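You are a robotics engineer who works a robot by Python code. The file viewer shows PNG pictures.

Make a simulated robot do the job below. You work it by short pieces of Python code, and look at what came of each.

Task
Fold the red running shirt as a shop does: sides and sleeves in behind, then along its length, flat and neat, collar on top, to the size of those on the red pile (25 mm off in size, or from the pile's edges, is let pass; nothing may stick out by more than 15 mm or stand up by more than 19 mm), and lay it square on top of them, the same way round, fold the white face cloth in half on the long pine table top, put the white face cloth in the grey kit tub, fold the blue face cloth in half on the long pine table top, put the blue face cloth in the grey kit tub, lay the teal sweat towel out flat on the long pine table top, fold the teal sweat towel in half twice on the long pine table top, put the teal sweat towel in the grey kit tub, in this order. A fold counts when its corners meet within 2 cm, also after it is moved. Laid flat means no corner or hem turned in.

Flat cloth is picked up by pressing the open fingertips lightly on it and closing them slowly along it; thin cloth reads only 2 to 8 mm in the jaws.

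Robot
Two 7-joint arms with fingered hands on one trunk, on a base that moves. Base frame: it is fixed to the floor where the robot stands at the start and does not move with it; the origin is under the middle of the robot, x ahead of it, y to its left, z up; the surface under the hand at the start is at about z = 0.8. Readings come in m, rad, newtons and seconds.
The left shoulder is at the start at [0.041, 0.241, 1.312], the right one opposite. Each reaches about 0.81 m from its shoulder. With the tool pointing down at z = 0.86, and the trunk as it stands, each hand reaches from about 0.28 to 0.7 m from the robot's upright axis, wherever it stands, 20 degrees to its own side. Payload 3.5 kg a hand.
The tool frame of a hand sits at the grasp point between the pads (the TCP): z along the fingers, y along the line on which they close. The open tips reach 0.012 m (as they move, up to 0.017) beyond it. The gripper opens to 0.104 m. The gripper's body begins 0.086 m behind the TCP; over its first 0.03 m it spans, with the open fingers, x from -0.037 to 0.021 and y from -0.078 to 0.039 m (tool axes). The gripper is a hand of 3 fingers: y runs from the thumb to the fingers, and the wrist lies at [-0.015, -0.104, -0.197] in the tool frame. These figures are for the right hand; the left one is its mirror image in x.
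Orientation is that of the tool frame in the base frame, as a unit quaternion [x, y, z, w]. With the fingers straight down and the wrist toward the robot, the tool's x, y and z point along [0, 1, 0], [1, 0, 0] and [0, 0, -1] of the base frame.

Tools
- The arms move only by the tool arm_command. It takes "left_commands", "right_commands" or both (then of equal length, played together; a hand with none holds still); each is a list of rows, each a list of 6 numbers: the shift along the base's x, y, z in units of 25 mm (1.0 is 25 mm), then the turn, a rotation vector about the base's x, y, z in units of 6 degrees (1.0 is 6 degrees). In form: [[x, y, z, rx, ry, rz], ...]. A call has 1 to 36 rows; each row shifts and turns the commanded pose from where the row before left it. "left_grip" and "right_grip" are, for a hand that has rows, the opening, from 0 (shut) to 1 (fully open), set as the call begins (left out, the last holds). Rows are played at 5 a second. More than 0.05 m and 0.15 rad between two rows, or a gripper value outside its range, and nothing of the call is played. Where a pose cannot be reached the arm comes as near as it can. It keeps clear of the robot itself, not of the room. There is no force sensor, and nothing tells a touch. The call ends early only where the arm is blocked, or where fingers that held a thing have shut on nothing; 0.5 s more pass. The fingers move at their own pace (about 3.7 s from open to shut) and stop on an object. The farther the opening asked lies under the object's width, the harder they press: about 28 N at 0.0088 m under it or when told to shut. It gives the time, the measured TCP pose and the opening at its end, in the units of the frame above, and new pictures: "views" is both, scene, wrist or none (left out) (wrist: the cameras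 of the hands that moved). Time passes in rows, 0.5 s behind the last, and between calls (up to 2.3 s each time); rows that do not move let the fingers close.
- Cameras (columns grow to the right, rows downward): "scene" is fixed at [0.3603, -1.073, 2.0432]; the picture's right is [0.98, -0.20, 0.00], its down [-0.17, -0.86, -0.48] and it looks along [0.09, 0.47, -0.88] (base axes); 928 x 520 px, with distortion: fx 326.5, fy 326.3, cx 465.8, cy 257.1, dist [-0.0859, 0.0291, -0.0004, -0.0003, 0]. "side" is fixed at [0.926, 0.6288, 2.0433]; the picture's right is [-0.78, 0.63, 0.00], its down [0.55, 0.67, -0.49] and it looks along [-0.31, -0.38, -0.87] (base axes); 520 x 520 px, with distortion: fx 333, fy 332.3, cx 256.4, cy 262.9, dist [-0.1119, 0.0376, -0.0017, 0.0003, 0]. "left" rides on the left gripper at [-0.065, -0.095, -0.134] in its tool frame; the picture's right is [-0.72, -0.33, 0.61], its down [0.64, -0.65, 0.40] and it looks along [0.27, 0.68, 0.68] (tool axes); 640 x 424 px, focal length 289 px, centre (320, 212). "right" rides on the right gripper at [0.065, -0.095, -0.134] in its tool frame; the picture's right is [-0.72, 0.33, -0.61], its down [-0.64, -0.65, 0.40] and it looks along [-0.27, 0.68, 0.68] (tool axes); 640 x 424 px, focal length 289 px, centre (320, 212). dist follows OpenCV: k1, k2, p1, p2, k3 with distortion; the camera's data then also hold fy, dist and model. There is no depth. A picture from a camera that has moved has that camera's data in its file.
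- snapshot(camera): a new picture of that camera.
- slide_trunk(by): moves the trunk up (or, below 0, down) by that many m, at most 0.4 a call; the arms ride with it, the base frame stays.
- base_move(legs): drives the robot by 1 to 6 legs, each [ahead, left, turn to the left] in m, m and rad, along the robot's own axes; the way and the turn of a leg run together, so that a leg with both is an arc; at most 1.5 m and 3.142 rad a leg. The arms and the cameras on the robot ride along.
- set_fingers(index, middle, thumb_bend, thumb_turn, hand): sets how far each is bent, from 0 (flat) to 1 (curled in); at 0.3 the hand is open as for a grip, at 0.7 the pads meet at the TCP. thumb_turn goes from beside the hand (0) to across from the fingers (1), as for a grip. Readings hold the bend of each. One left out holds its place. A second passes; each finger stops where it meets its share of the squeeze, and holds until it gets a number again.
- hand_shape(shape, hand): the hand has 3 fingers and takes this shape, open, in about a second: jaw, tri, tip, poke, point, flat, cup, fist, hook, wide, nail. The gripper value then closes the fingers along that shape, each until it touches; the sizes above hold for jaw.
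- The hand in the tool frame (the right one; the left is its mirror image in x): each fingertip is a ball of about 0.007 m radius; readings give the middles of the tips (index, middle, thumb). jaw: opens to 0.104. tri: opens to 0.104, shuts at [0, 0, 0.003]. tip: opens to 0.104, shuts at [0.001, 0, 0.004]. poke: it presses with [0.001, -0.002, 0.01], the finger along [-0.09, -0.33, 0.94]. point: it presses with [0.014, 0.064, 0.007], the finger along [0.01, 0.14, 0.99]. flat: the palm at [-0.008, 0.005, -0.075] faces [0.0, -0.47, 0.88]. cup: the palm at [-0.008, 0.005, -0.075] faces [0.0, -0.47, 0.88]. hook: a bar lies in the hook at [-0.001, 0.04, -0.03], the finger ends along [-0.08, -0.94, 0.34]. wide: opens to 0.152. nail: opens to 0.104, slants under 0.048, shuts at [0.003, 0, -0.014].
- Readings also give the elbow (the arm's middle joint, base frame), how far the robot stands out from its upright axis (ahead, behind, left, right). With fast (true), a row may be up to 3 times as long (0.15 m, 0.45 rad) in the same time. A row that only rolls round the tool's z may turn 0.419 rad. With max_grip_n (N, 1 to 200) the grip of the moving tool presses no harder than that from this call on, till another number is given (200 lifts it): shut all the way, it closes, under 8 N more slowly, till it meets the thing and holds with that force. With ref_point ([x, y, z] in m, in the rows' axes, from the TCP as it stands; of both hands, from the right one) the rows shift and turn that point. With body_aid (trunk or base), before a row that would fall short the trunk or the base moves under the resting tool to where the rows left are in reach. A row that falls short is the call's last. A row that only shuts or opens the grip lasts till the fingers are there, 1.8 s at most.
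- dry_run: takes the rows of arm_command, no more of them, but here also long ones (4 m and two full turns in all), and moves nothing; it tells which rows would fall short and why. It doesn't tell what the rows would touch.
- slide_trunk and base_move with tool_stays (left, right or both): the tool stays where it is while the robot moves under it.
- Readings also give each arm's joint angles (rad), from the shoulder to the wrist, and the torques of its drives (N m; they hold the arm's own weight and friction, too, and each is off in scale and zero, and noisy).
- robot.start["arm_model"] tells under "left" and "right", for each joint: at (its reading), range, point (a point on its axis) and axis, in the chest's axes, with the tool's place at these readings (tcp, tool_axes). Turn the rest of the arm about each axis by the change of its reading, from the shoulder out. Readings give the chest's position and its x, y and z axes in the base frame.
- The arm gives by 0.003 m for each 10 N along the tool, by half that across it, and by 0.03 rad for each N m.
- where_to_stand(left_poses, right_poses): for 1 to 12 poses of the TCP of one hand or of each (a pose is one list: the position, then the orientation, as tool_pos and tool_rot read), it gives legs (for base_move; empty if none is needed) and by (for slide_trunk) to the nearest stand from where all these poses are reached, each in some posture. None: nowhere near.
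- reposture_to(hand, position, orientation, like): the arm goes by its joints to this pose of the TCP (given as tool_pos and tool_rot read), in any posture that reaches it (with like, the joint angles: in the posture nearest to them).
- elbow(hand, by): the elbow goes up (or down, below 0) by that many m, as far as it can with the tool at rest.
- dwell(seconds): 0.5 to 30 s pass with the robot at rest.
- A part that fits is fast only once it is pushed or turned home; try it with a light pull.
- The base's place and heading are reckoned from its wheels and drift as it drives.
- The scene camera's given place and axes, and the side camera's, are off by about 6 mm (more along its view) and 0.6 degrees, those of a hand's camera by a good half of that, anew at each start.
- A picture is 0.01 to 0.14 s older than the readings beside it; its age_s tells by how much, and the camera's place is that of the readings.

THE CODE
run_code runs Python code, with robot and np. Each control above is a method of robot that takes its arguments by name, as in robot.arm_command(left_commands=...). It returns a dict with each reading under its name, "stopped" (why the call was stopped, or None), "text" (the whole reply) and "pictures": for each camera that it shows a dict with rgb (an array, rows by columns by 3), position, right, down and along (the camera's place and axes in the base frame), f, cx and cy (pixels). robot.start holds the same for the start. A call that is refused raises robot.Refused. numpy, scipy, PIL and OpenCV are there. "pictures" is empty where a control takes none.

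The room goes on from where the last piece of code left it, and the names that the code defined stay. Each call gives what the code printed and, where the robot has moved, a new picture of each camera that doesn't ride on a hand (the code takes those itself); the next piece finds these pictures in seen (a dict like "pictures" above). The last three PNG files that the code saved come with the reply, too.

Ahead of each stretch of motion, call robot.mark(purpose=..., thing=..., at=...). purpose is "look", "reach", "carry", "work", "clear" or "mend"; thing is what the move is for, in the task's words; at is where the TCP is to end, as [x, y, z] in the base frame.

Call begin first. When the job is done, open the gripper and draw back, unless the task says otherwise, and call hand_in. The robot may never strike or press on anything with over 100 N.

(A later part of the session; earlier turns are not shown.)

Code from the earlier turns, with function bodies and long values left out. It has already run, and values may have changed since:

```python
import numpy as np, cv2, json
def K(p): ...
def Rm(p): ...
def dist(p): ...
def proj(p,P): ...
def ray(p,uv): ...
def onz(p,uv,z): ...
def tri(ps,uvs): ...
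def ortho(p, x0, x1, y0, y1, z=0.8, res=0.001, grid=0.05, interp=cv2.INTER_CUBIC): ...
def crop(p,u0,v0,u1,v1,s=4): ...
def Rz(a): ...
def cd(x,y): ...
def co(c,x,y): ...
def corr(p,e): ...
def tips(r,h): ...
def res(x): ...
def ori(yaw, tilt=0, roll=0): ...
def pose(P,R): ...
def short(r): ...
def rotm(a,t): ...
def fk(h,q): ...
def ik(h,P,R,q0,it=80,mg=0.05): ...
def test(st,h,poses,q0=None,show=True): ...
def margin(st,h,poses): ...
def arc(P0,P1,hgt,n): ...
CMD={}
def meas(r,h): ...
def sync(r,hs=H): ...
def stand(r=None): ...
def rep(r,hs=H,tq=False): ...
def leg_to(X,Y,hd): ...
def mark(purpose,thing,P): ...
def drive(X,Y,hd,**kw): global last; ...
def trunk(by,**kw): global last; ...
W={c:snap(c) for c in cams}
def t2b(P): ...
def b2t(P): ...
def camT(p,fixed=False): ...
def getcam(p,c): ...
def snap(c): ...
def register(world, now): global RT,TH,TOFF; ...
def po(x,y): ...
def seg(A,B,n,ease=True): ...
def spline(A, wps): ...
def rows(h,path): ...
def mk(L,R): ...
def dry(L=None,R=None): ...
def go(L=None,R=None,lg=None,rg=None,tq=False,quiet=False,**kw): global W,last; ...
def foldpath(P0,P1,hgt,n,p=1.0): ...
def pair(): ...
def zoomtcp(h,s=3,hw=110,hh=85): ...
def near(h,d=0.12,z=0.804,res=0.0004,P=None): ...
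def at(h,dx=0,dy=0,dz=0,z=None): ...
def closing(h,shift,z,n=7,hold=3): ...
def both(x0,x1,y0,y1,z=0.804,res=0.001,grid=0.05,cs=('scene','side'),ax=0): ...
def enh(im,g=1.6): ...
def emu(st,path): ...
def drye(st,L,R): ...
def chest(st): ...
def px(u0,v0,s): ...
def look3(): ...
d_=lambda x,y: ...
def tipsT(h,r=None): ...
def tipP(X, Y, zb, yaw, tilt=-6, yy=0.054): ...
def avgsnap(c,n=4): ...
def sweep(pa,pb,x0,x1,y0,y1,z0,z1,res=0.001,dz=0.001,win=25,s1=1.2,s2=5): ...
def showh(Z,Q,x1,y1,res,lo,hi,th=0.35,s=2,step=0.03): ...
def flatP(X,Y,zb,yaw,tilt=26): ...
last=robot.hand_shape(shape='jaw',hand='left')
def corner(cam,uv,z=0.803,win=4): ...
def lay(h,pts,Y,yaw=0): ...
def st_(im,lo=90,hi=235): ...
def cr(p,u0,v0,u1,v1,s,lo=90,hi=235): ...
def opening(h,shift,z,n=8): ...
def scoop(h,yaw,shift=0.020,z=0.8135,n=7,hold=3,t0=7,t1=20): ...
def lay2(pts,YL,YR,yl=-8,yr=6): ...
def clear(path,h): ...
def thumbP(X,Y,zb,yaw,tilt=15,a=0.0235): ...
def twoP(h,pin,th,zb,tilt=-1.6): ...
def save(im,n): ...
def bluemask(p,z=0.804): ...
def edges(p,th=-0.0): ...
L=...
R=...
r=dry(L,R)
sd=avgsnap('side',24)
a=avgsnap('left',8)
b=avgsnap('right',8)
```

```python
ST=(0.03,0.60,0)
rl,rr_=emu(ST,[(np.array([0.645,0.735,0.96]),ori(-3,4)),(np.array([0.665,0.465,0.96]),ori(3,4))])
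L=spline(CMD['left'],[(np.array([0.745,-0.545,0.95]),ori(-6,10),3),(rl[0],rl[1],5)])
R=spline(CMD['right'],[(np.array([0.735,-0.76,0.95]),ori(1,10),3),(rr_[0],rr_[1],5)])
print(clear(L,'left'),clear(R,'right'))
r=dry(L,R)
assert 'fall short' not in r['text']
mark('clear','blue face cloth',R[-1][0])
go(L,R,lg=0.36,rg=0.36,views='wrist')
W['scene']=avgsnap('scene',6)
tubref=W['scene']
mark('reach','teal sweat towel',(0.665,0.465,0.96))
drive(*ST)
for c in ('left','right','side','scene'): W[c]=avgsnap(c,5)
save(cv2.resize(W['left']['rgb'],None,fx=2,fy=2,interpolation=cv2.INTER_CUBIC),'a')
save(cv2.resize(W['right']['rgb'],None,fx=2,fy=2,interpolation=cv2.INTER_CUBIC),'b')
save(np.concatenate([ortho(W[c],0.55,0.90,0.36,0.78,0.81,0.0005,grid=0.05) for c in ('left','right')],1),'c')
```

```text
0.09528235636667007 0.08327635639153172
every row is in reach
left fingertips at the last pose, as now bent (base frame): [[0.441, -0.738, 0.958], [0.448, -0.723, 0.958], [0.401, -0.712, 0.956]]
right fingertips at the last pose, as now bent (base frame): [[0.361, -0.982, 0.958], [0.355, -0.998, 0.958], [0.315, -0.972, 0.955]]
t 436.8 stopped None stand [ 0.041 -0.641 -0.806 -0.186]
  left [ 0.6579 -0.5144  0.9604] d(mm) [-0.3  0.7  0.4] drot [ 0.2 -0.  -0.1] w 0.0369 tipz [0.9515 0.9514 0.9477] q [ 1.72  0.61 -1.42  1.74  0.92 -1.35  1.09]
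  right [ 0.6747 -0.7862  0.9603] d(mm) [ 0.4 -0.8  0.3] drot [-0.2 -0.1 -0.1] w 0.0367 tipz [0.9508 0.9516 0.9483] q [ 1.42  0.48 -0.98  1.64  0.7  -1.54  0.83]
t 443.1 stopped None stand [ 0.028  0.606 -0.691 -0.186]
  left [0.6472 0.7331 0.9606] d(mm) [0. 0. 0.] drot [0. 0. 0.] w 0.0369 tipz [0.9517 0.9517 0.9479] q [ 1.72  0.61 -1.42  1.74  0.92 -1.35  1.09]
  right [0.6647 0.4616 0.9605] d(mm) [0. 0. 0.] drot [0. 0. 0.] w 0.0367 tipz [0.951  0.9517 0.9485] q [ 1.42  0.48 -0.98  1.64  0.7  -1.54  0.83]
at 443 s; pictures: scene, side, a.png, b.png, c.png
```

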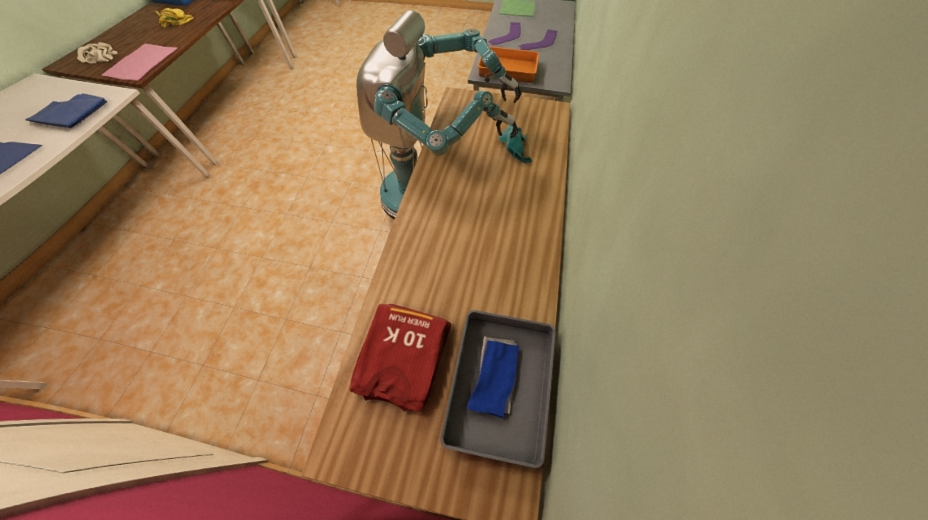

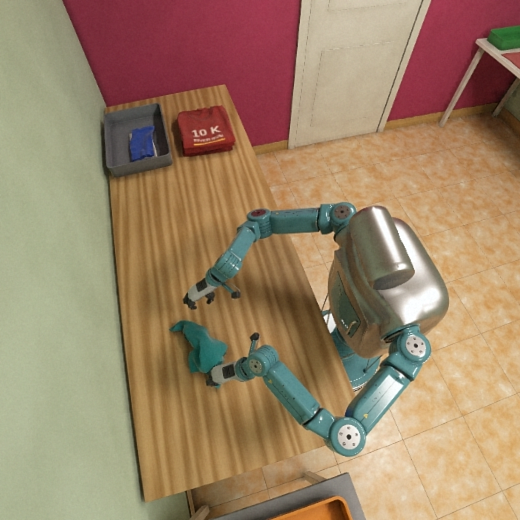

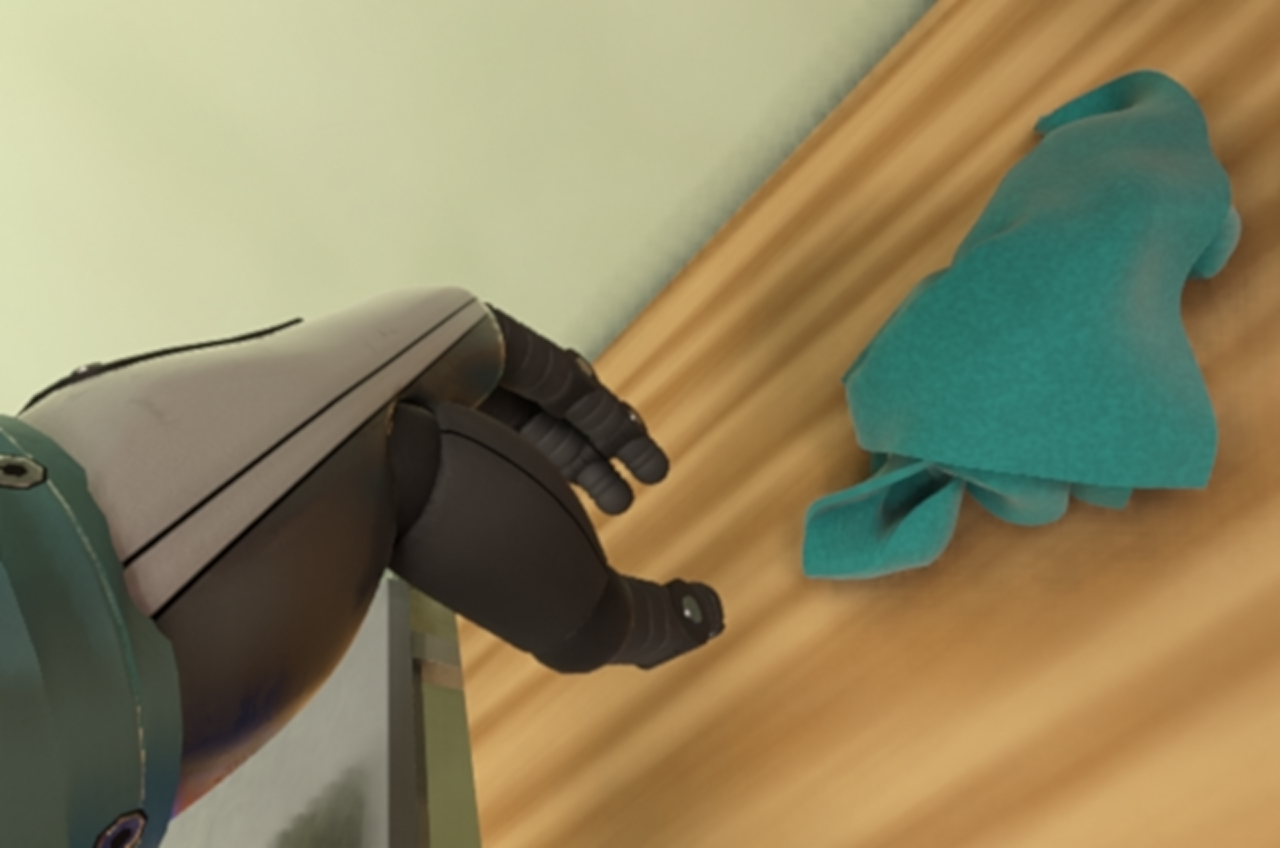

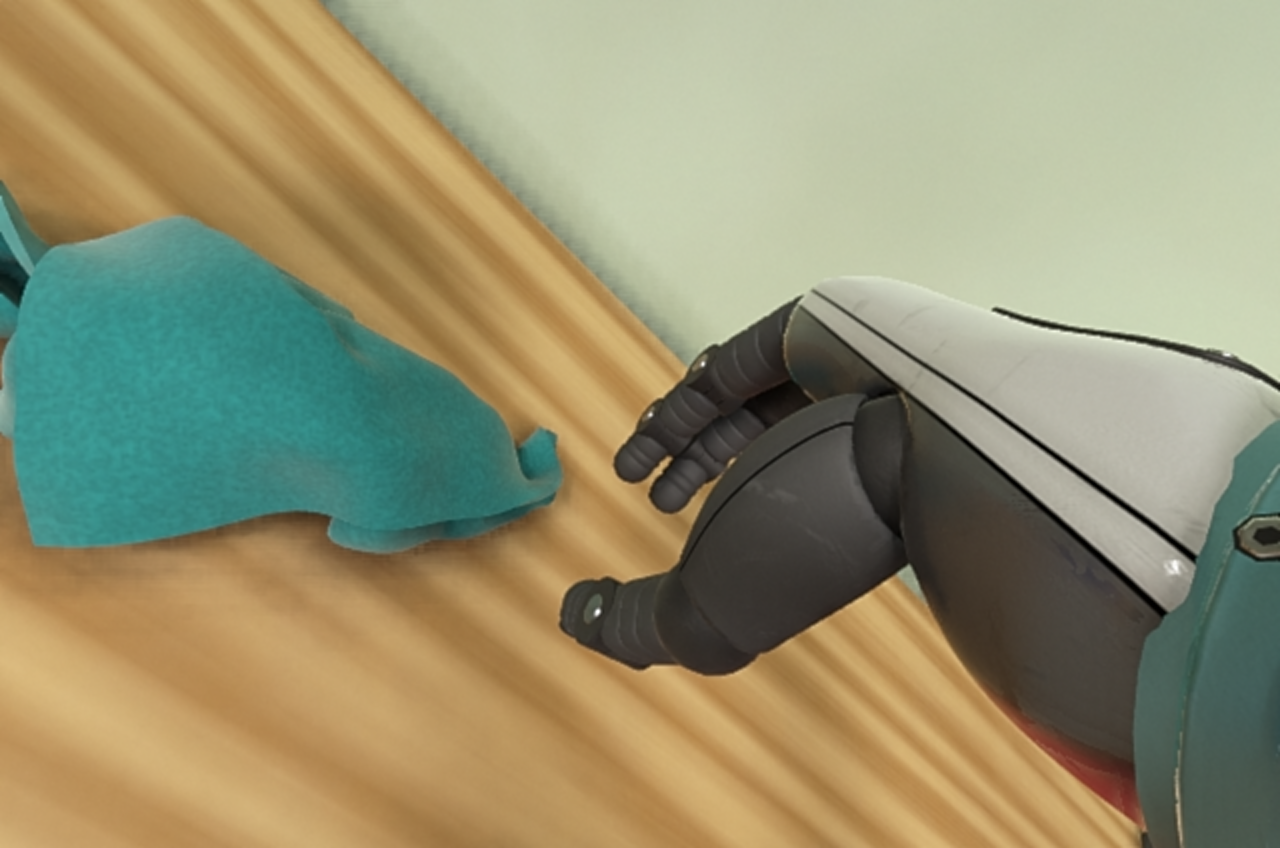

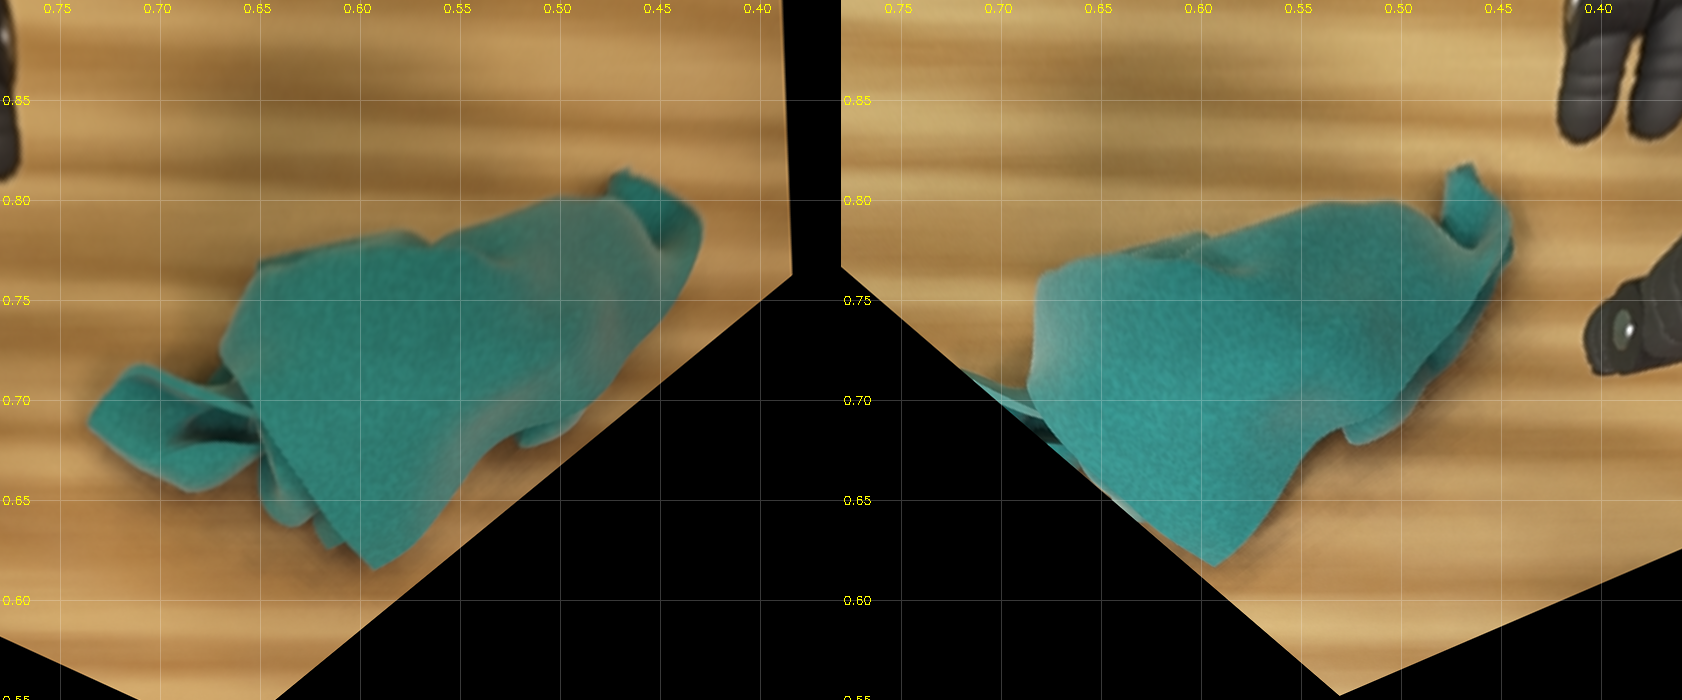

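```python
a=avgsnap('left',10);b=avgsnap('right',10)
save(cr(b,150,185,300,290,9,lo=10,hi=190),'a')
save(cr(a,490,20,630,160,7,lo=10,hi=190),'b')
save(cr(a,390,170,620,300,6,lo=10,hi=190),'c')
print(tri([a,b],[(602.5,244),(16.5,273)]))
```

```text
(array([0.61554501, 0.5932461 , 0.80966439]), [0.0008, 0.0008])
at 443 s; pictures: a.png, b.png, c.png
```

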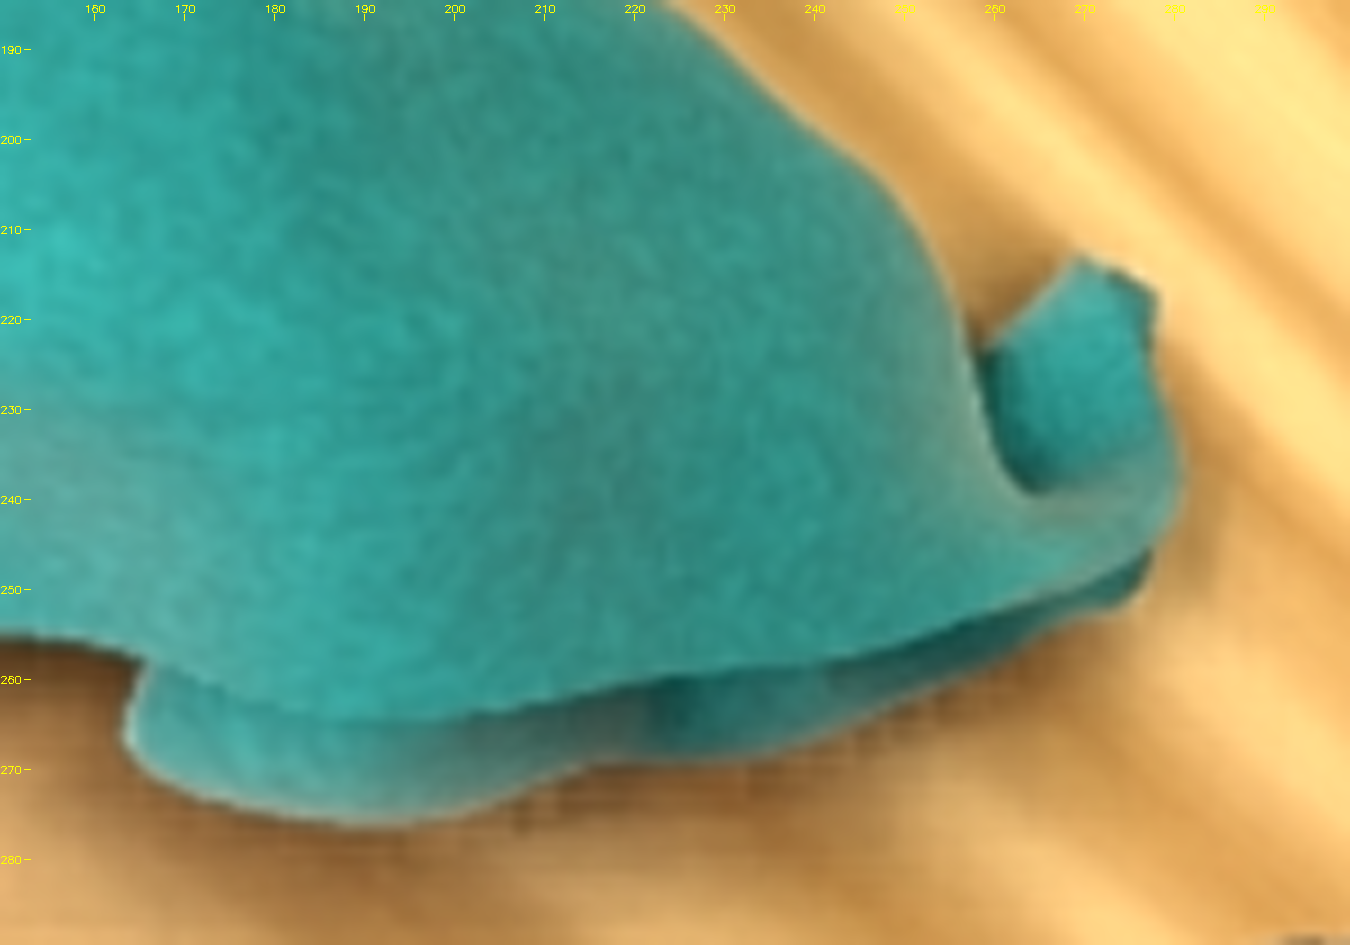

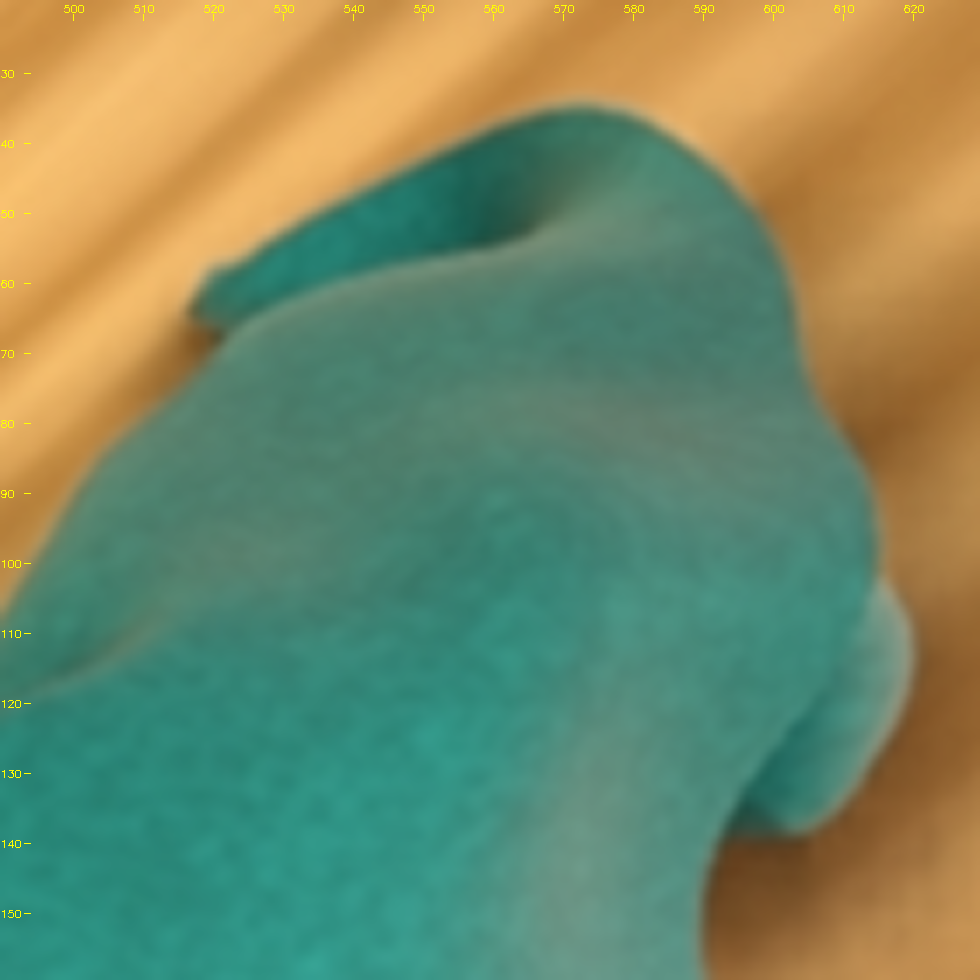

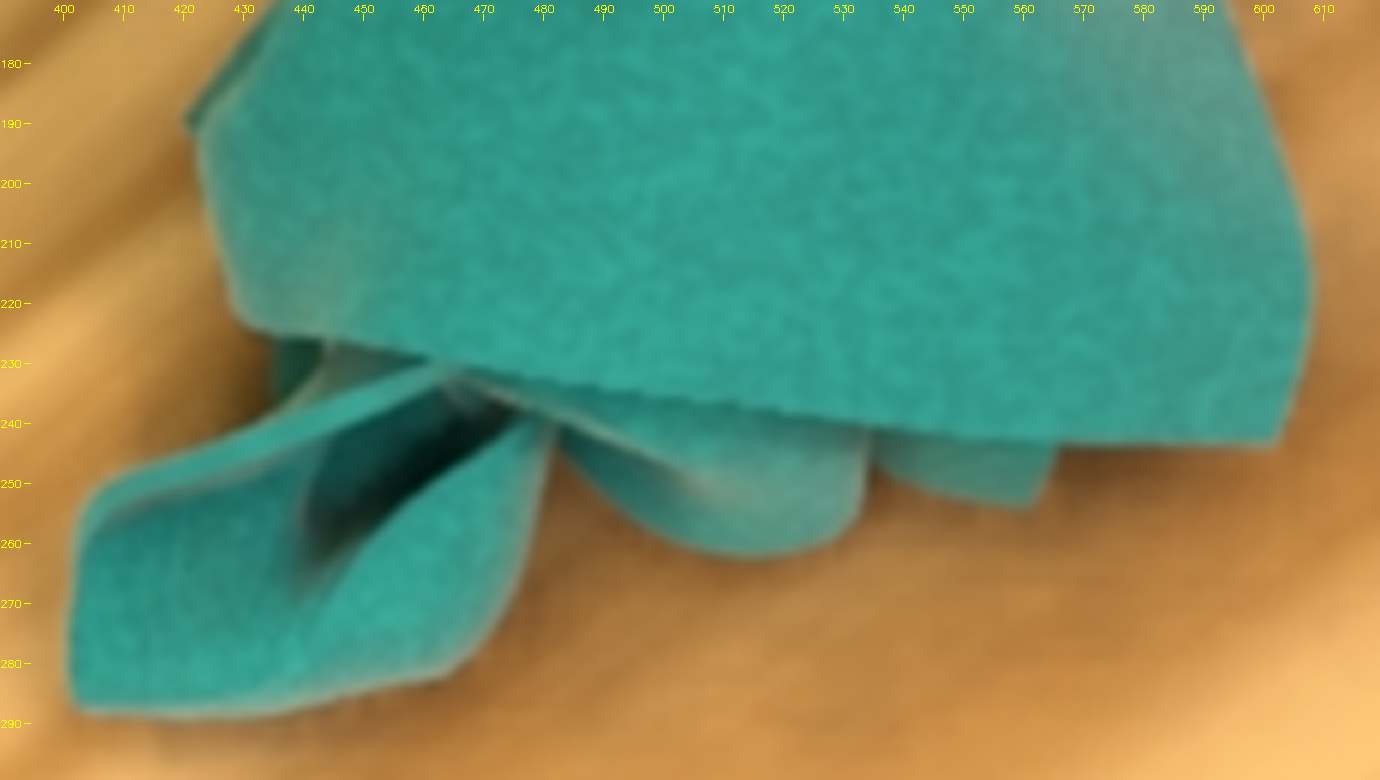

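```python
print(tri([a,b],[(516.5,64.5),(269,213)]),tri([a,b],[(520,58.5),(278,218)]))
sd=avgsnap('side',6)
register([(0.622,0.5715),(0.690,0.7105),(0.824,0.446)],[(0.6155,0.5932),(0.688,0.735),(0.816,0.466)])
a=avgsnap('left',10);b=avgsnap('right',10)
print(stand())
Z,Q=sweep(a,b,0.60,0.84,0.42,0.68,0.800,0.88,res=0.001,dz=0.001,win=15,s1=1.0,s2=4)
im=showh(Z,Q,0.84,0.68,0.001,0.80,0.87,th=0.3,s=4,step=0.015)
save(im,'a')
save(np.concatenate([ortho(c,0.59,0.72,0.50,0.66,0.815,0.0002,grid=0.01) for c in (a,b)],1),'b')
```

```text
(array([0.80765853, 0.47850582, 0.81521897]), [0.0007, 0.0007]) (array([0.82071349, 0.46330164, 0.80537553]), [0.0007, 0.0007])
reg -1.0675308683504205 [-0.01610779  0.03543181  0.        ] res [[0.9, 2.0], [-1.0, -2.0], [0.1, 0.0]]
(np.float64(0.03341136084026376), np.float64(0.5709347792666026), np.float64(0.3766223358156286), -0.18569999999999998)
at 443 s; pictures: a.png, b.png
```

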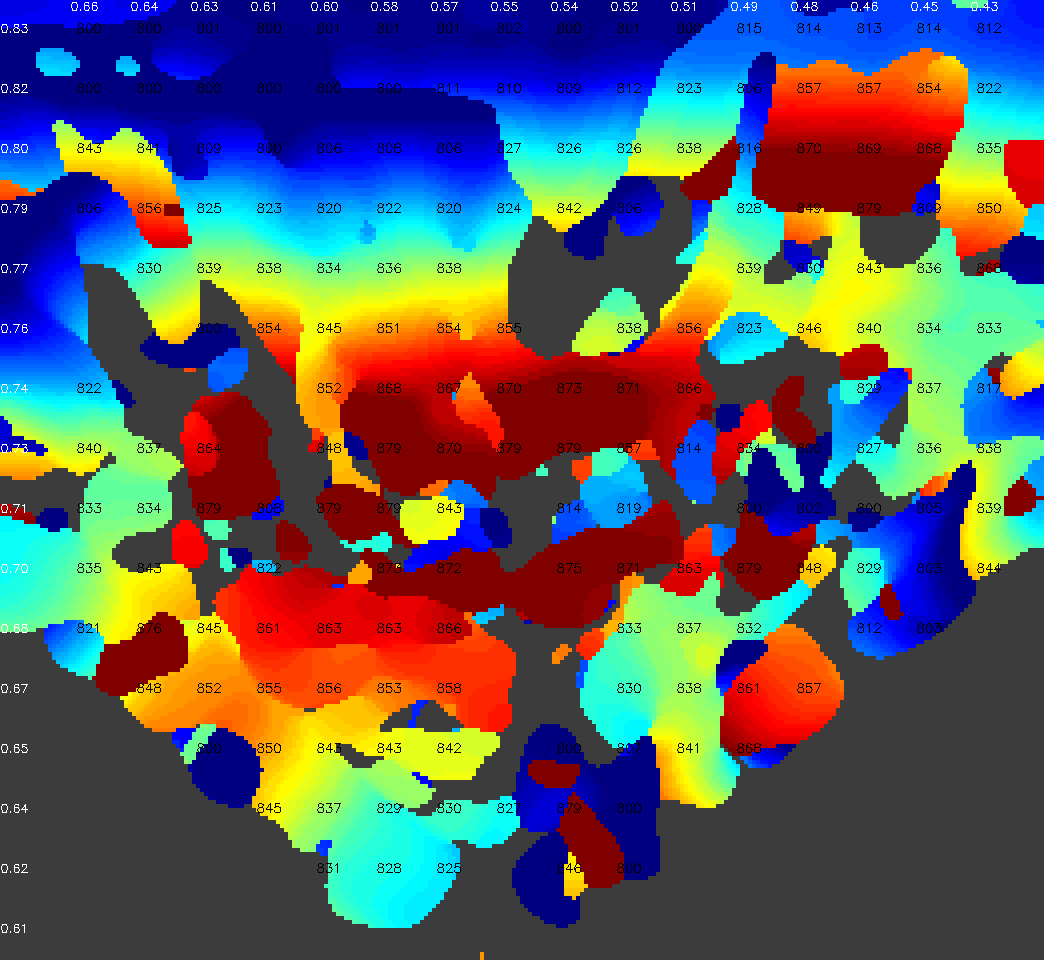

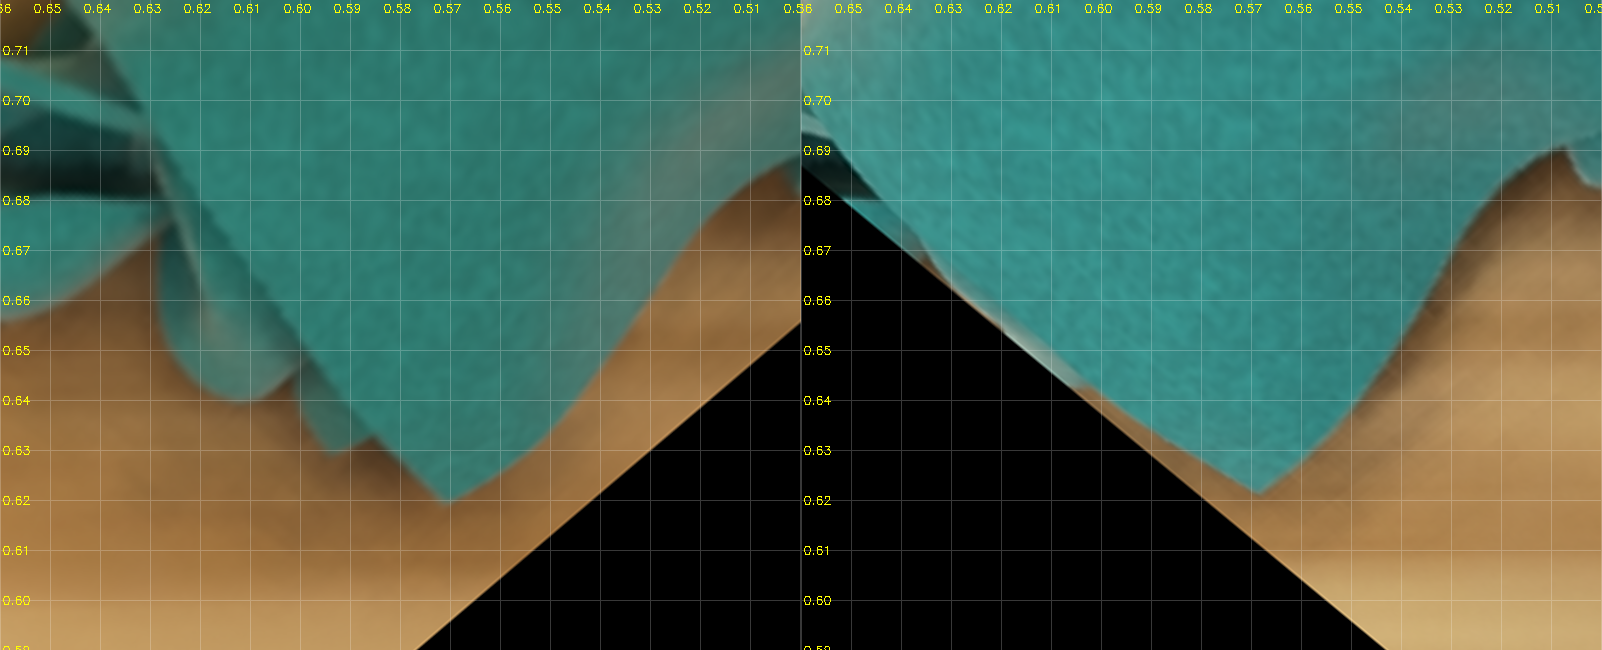

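```python
yawA,tA,aA=18,44,0.047
T0=thumbP(0.612,0.539,0.8035,yawA,tA,aA)
T1=thumbP(0.648,0.551,0.8035,yawA,tA,aA)
pre=(T0[0]+np.array([-0.02,0.005,0.045]),ori(yawA-2,tA-4))
mid=(np.array([0.605,0.64,0.945]),ori(7,22))
L=spline(CMD['left'],[(mid[0],mid[1],6),(pre[0],pre[1],5),(T0[0],T0[1],4)])
R=spline(CMD['right'],[(np.array([0.66,0.335,0.96]),ori(20,8),8),(np.array([0.66,0.33,0.96]),ori(22,8),7)])
print(CMD['left'][0],CMD['right'][0],T0[0],T1[0])
r=dry(L+seg(T0,T1,4),R+[R[-1]]*4)
```

```text
[0.65017565 0.70985941 0.9606    ] [0.67271449 0.43880604 0.9605    ] [0.64217226 0.54880356 0.84530696] [0.67817226 0.56080356 0.84530696]
every row is in reach
left fingertips at the last pose, as now bent (base frame): [[0.868, 0.283, 0.86], [0.869, 0.3, 0.86], [0.829, 0.292, 0.824]]
right fingertips at the last pose, as now bent (base frame): [[0.767, 0.091, 0.96], [0.766, 0.074, 0.96], [0.714, 0.086, 0.953]]
at 443 s; pictures: scene, side
```

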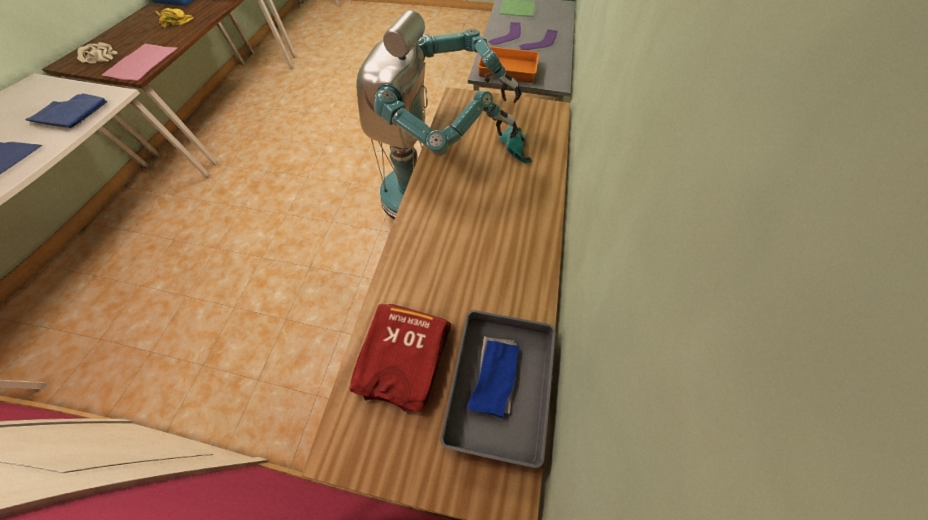

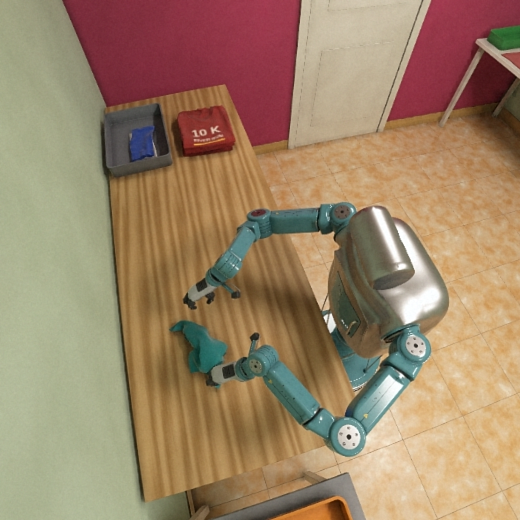

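```python
R=spline(CMD['right'],[(np.array([0.672,0.385,0.96]),ori(20,6),10),(np.array([0.672,0.385,0.96]),ori(20,6),5)])
r=dry(L,R)
assert 'fall short' not in r['text']
mark('reach','teal sweat towel',T0[0])
go(L,R,lg=0.75,rg=0.36,tq=True,views='wrist')
print(tips(last,'left'),b2t(last['left_elbow']))
for c in ('left','right','side'): W[c]=avgsnap(c,4)
save(cv2.resize(W['left']['rgb'],None,fx=2,fy=2,interpolation=cv2.INTER_CUBIC),'a')
save(cv2.resize(W['right']['rgb'],None,fx=2,fy=2,interpolation=cv2.INTER_CUBIC),'b')
```

```text
every row is in reach
left fingertips at the last pose, as now bent (base frame): [[0.83, 0.286, 0.86], [0.831, 0.303, 0.86], [0.792, 0.295, 0.824]]
right fingertips at the last pose, as now bent (base frame): [[0.8, 0.136, 0.959], [0.799, 0.119, 0.959], [0.747, 0.133, 0.954]]
t 446.5 stopped None stand [ 0.033  0.571  0.377 -0.186]
  left [0.6427 0.5492 0.8451] d(mm) [ 0.5  0.4 -0.2] drot [-0.1 -0.2  0.1] w 0.0783 tipz [0.867  0.8677 0.8037] q [ 1.31 -0.07 -1.73  1.34 -0.23 -1.76  1.83]
    tq [16.68, -2.12, 5.25, 1.57, -1.15, -0.19, 0.24] tips [[-0.0066, 0.0461, 0.0045], [0.0115, 0.046, 0.0033], [0.0012, -0.0469, 0.0024]] bend [0.4, 0.4, 0.39, 0.99]
  right [0.6724 0.3859 0.9605] d(mm) [0.4 0.9 0.5] drot [-0.1  0.  -0.2] w 0.0367 tipz [0.9519 0.9526 0.9476] q [ 1.36  0.68 -0.88  1.66  0.94 -1.32  0.44]
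    tq [12.08, 1.76, 5.07, 1.83, -0.19, 0.76, -0.02] tips [[0.0058, 0.0259, 0.0043], [-0.0107, 0.0259, 0.0036], [0.0004, -0.0272, 0.0031]] bend [0.56, 0.56, 0.56, 1.0]
[[0.67908575 0.55432313 0.87401657]
 [0.67259441 0.5712463  0.87474389]
 [0.61193751 0.54032889 0.81069576]] [0.38809527 0.76392165 0.985     ]
at 446 s; pictures: scene, side, a.png, b.png
```

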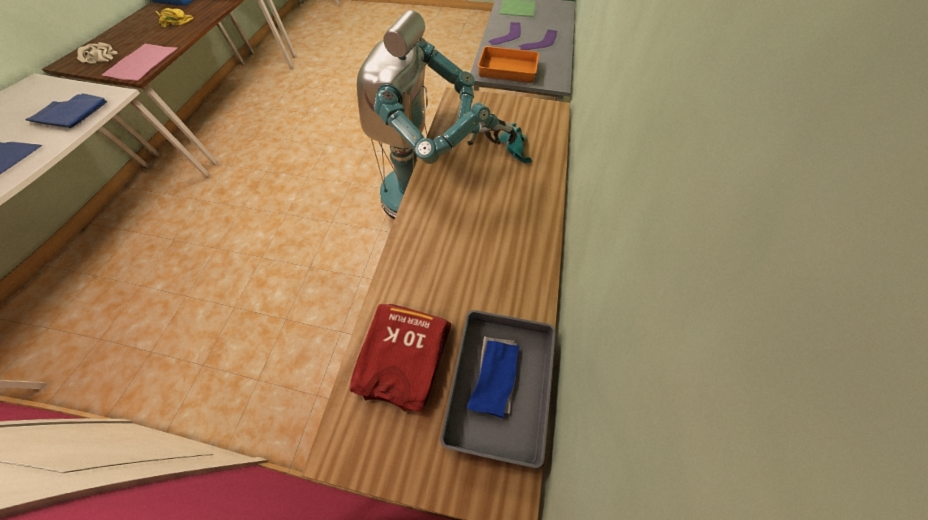

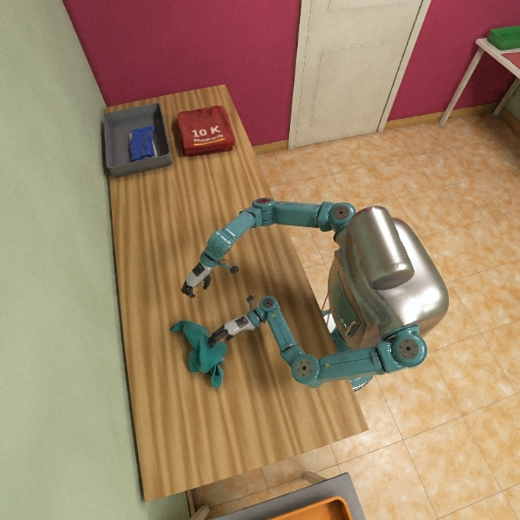

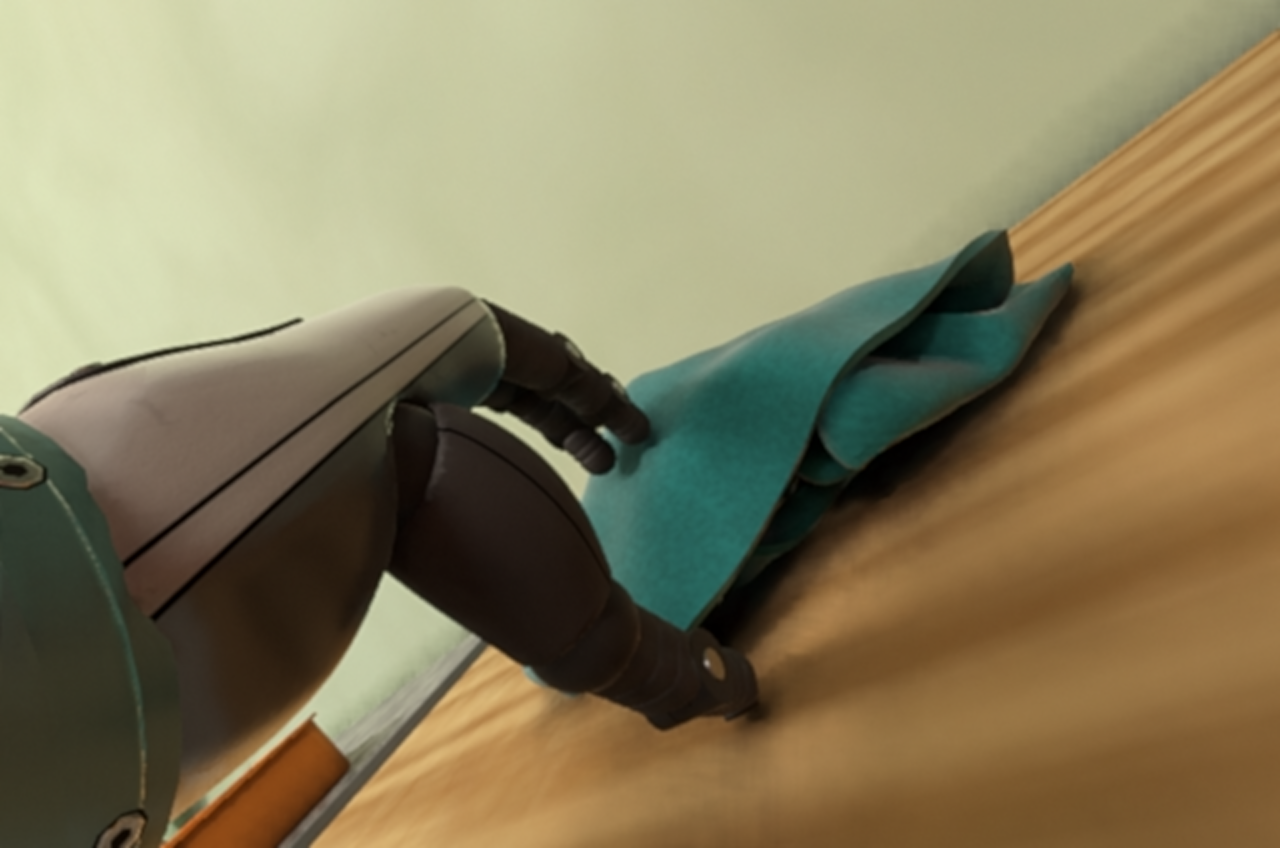

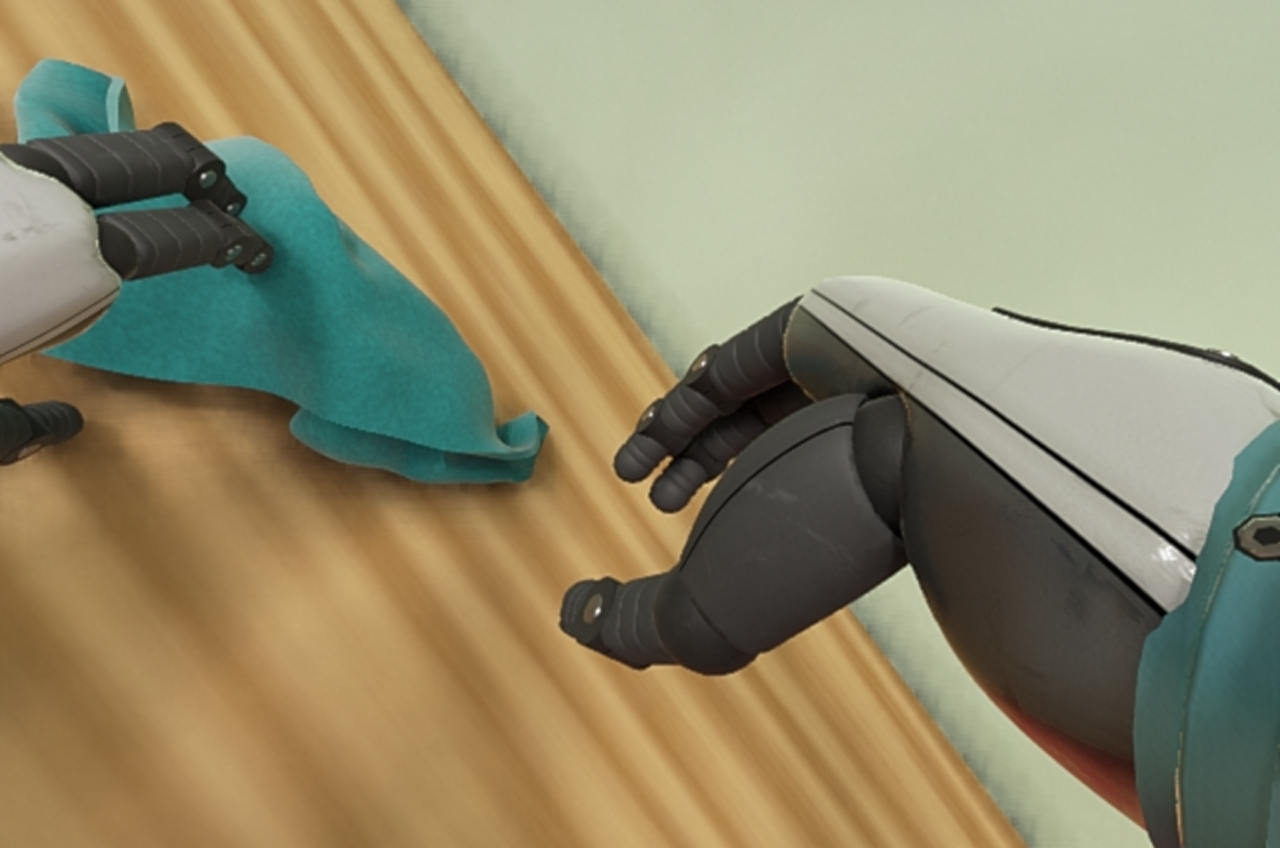

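```python
a=avgsnap('left',10);b=avgsnap('right',10)
save(cr(a,390,100,550,260,7,lo=0,hi=150),'a')
save(cr(b,200,185,290,255,12,lo=10,hi=190),'b')
T1=thumbP(0.644,0.552,0.8035,yawA,52,0.050)
L=spline(CMD['left'],[(thumbP(0.622,0.544,0.8035,yawA,50,0.049)+(3,)),(T1+(3,))])
r=dry(L)
```

```text
every row is in reach
left fingertips at the last pose, as now bent (base frame): [[0.871, 0.285, 0.885], [0.873, 0.303, 0.885], [0.814, 0.297, 0.813]]
at 446 s; pictures: scene, side, a.png, b.png
```

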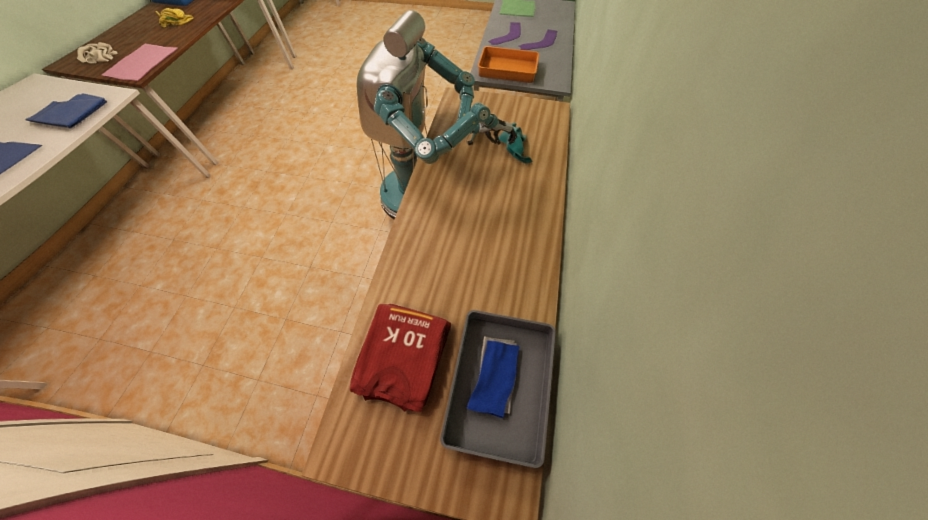

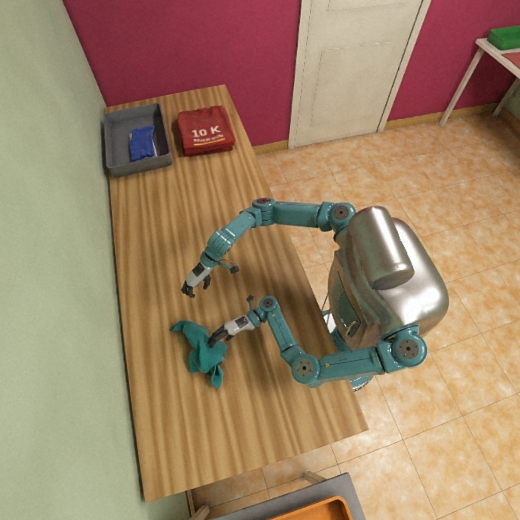

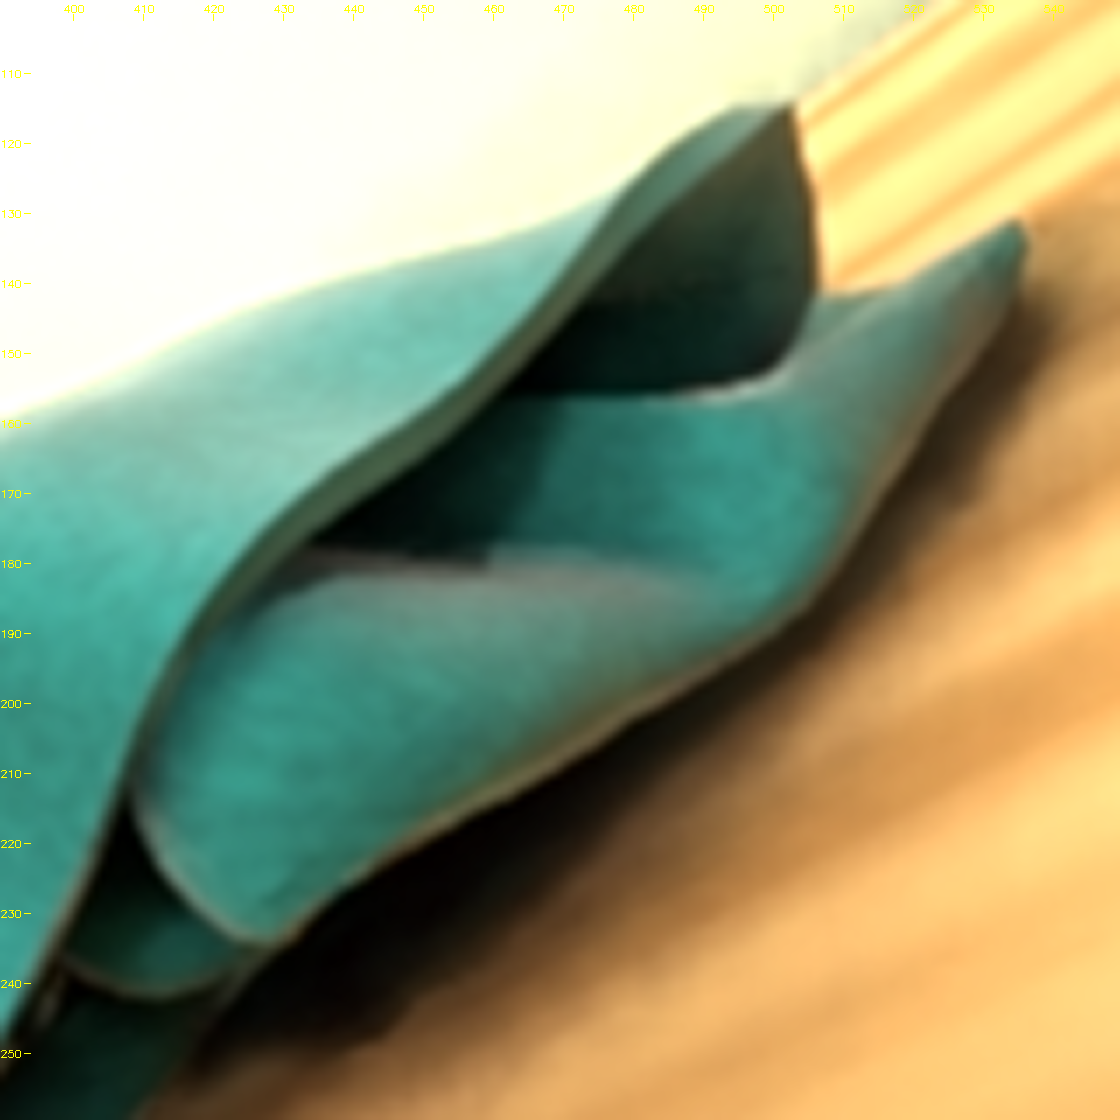

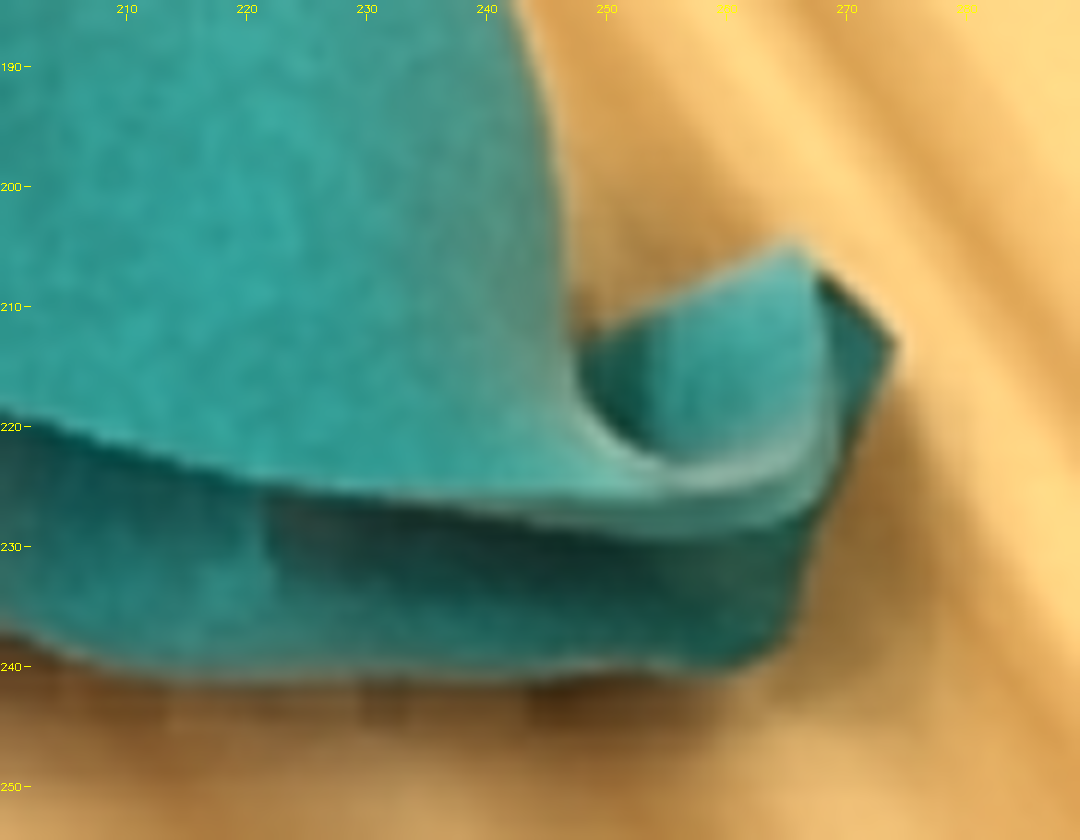

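```python
assert 'fall short' not in r['text']
mark('reach','teal sweat towel',T1[0])
go(L,lg=0.81,tq=True,views='wrist')
print(tips(last,'left'),b2t(last['left_elbow']))
for c in ('left','right'): W[c]=avgsnap(c,4)
save(cr(W['left'],250,170,470,400,4,lo=0,hi=170),'a')
save(cr(W['right'],0,40,220,260,4,lo=0,hi=200),'b')
```

```text
t 448.1 stopped None stand [ 0.033  0.571  0.377 -0.186]
  left [0.6713 0.5613 0.8517] d(mm) [ 0.3  0.5 -0. ] drot [ 0.1 -0.2  0.1] w 0.0848 tipz [0.8811 0.8808 0.8035] q [ 1.2  -0.07 -1.63  1.22 -0.5  -1.66  1.77]
    tq [17.6, -2.06, 4.82, 2.61, -1.12, -0.36, 0.11] tips [[-0.0059, 0.0493, 0.0041], [0.0109, 0.0491, 0.0044], [0.0007, -0.0497, 0.0031]] bend [0.38, 0.38, 0.37, 0.98]
[[0.70495856 0.56603463 0.88814652]
 [0.69985381 0.58204114 0.88782508]
 [0.64447436 0.55333173 0.81052012]] [0.37339339 0.76528351 0.96      ]
at 448 s; pictures: scene, side, a.png, b.png
```

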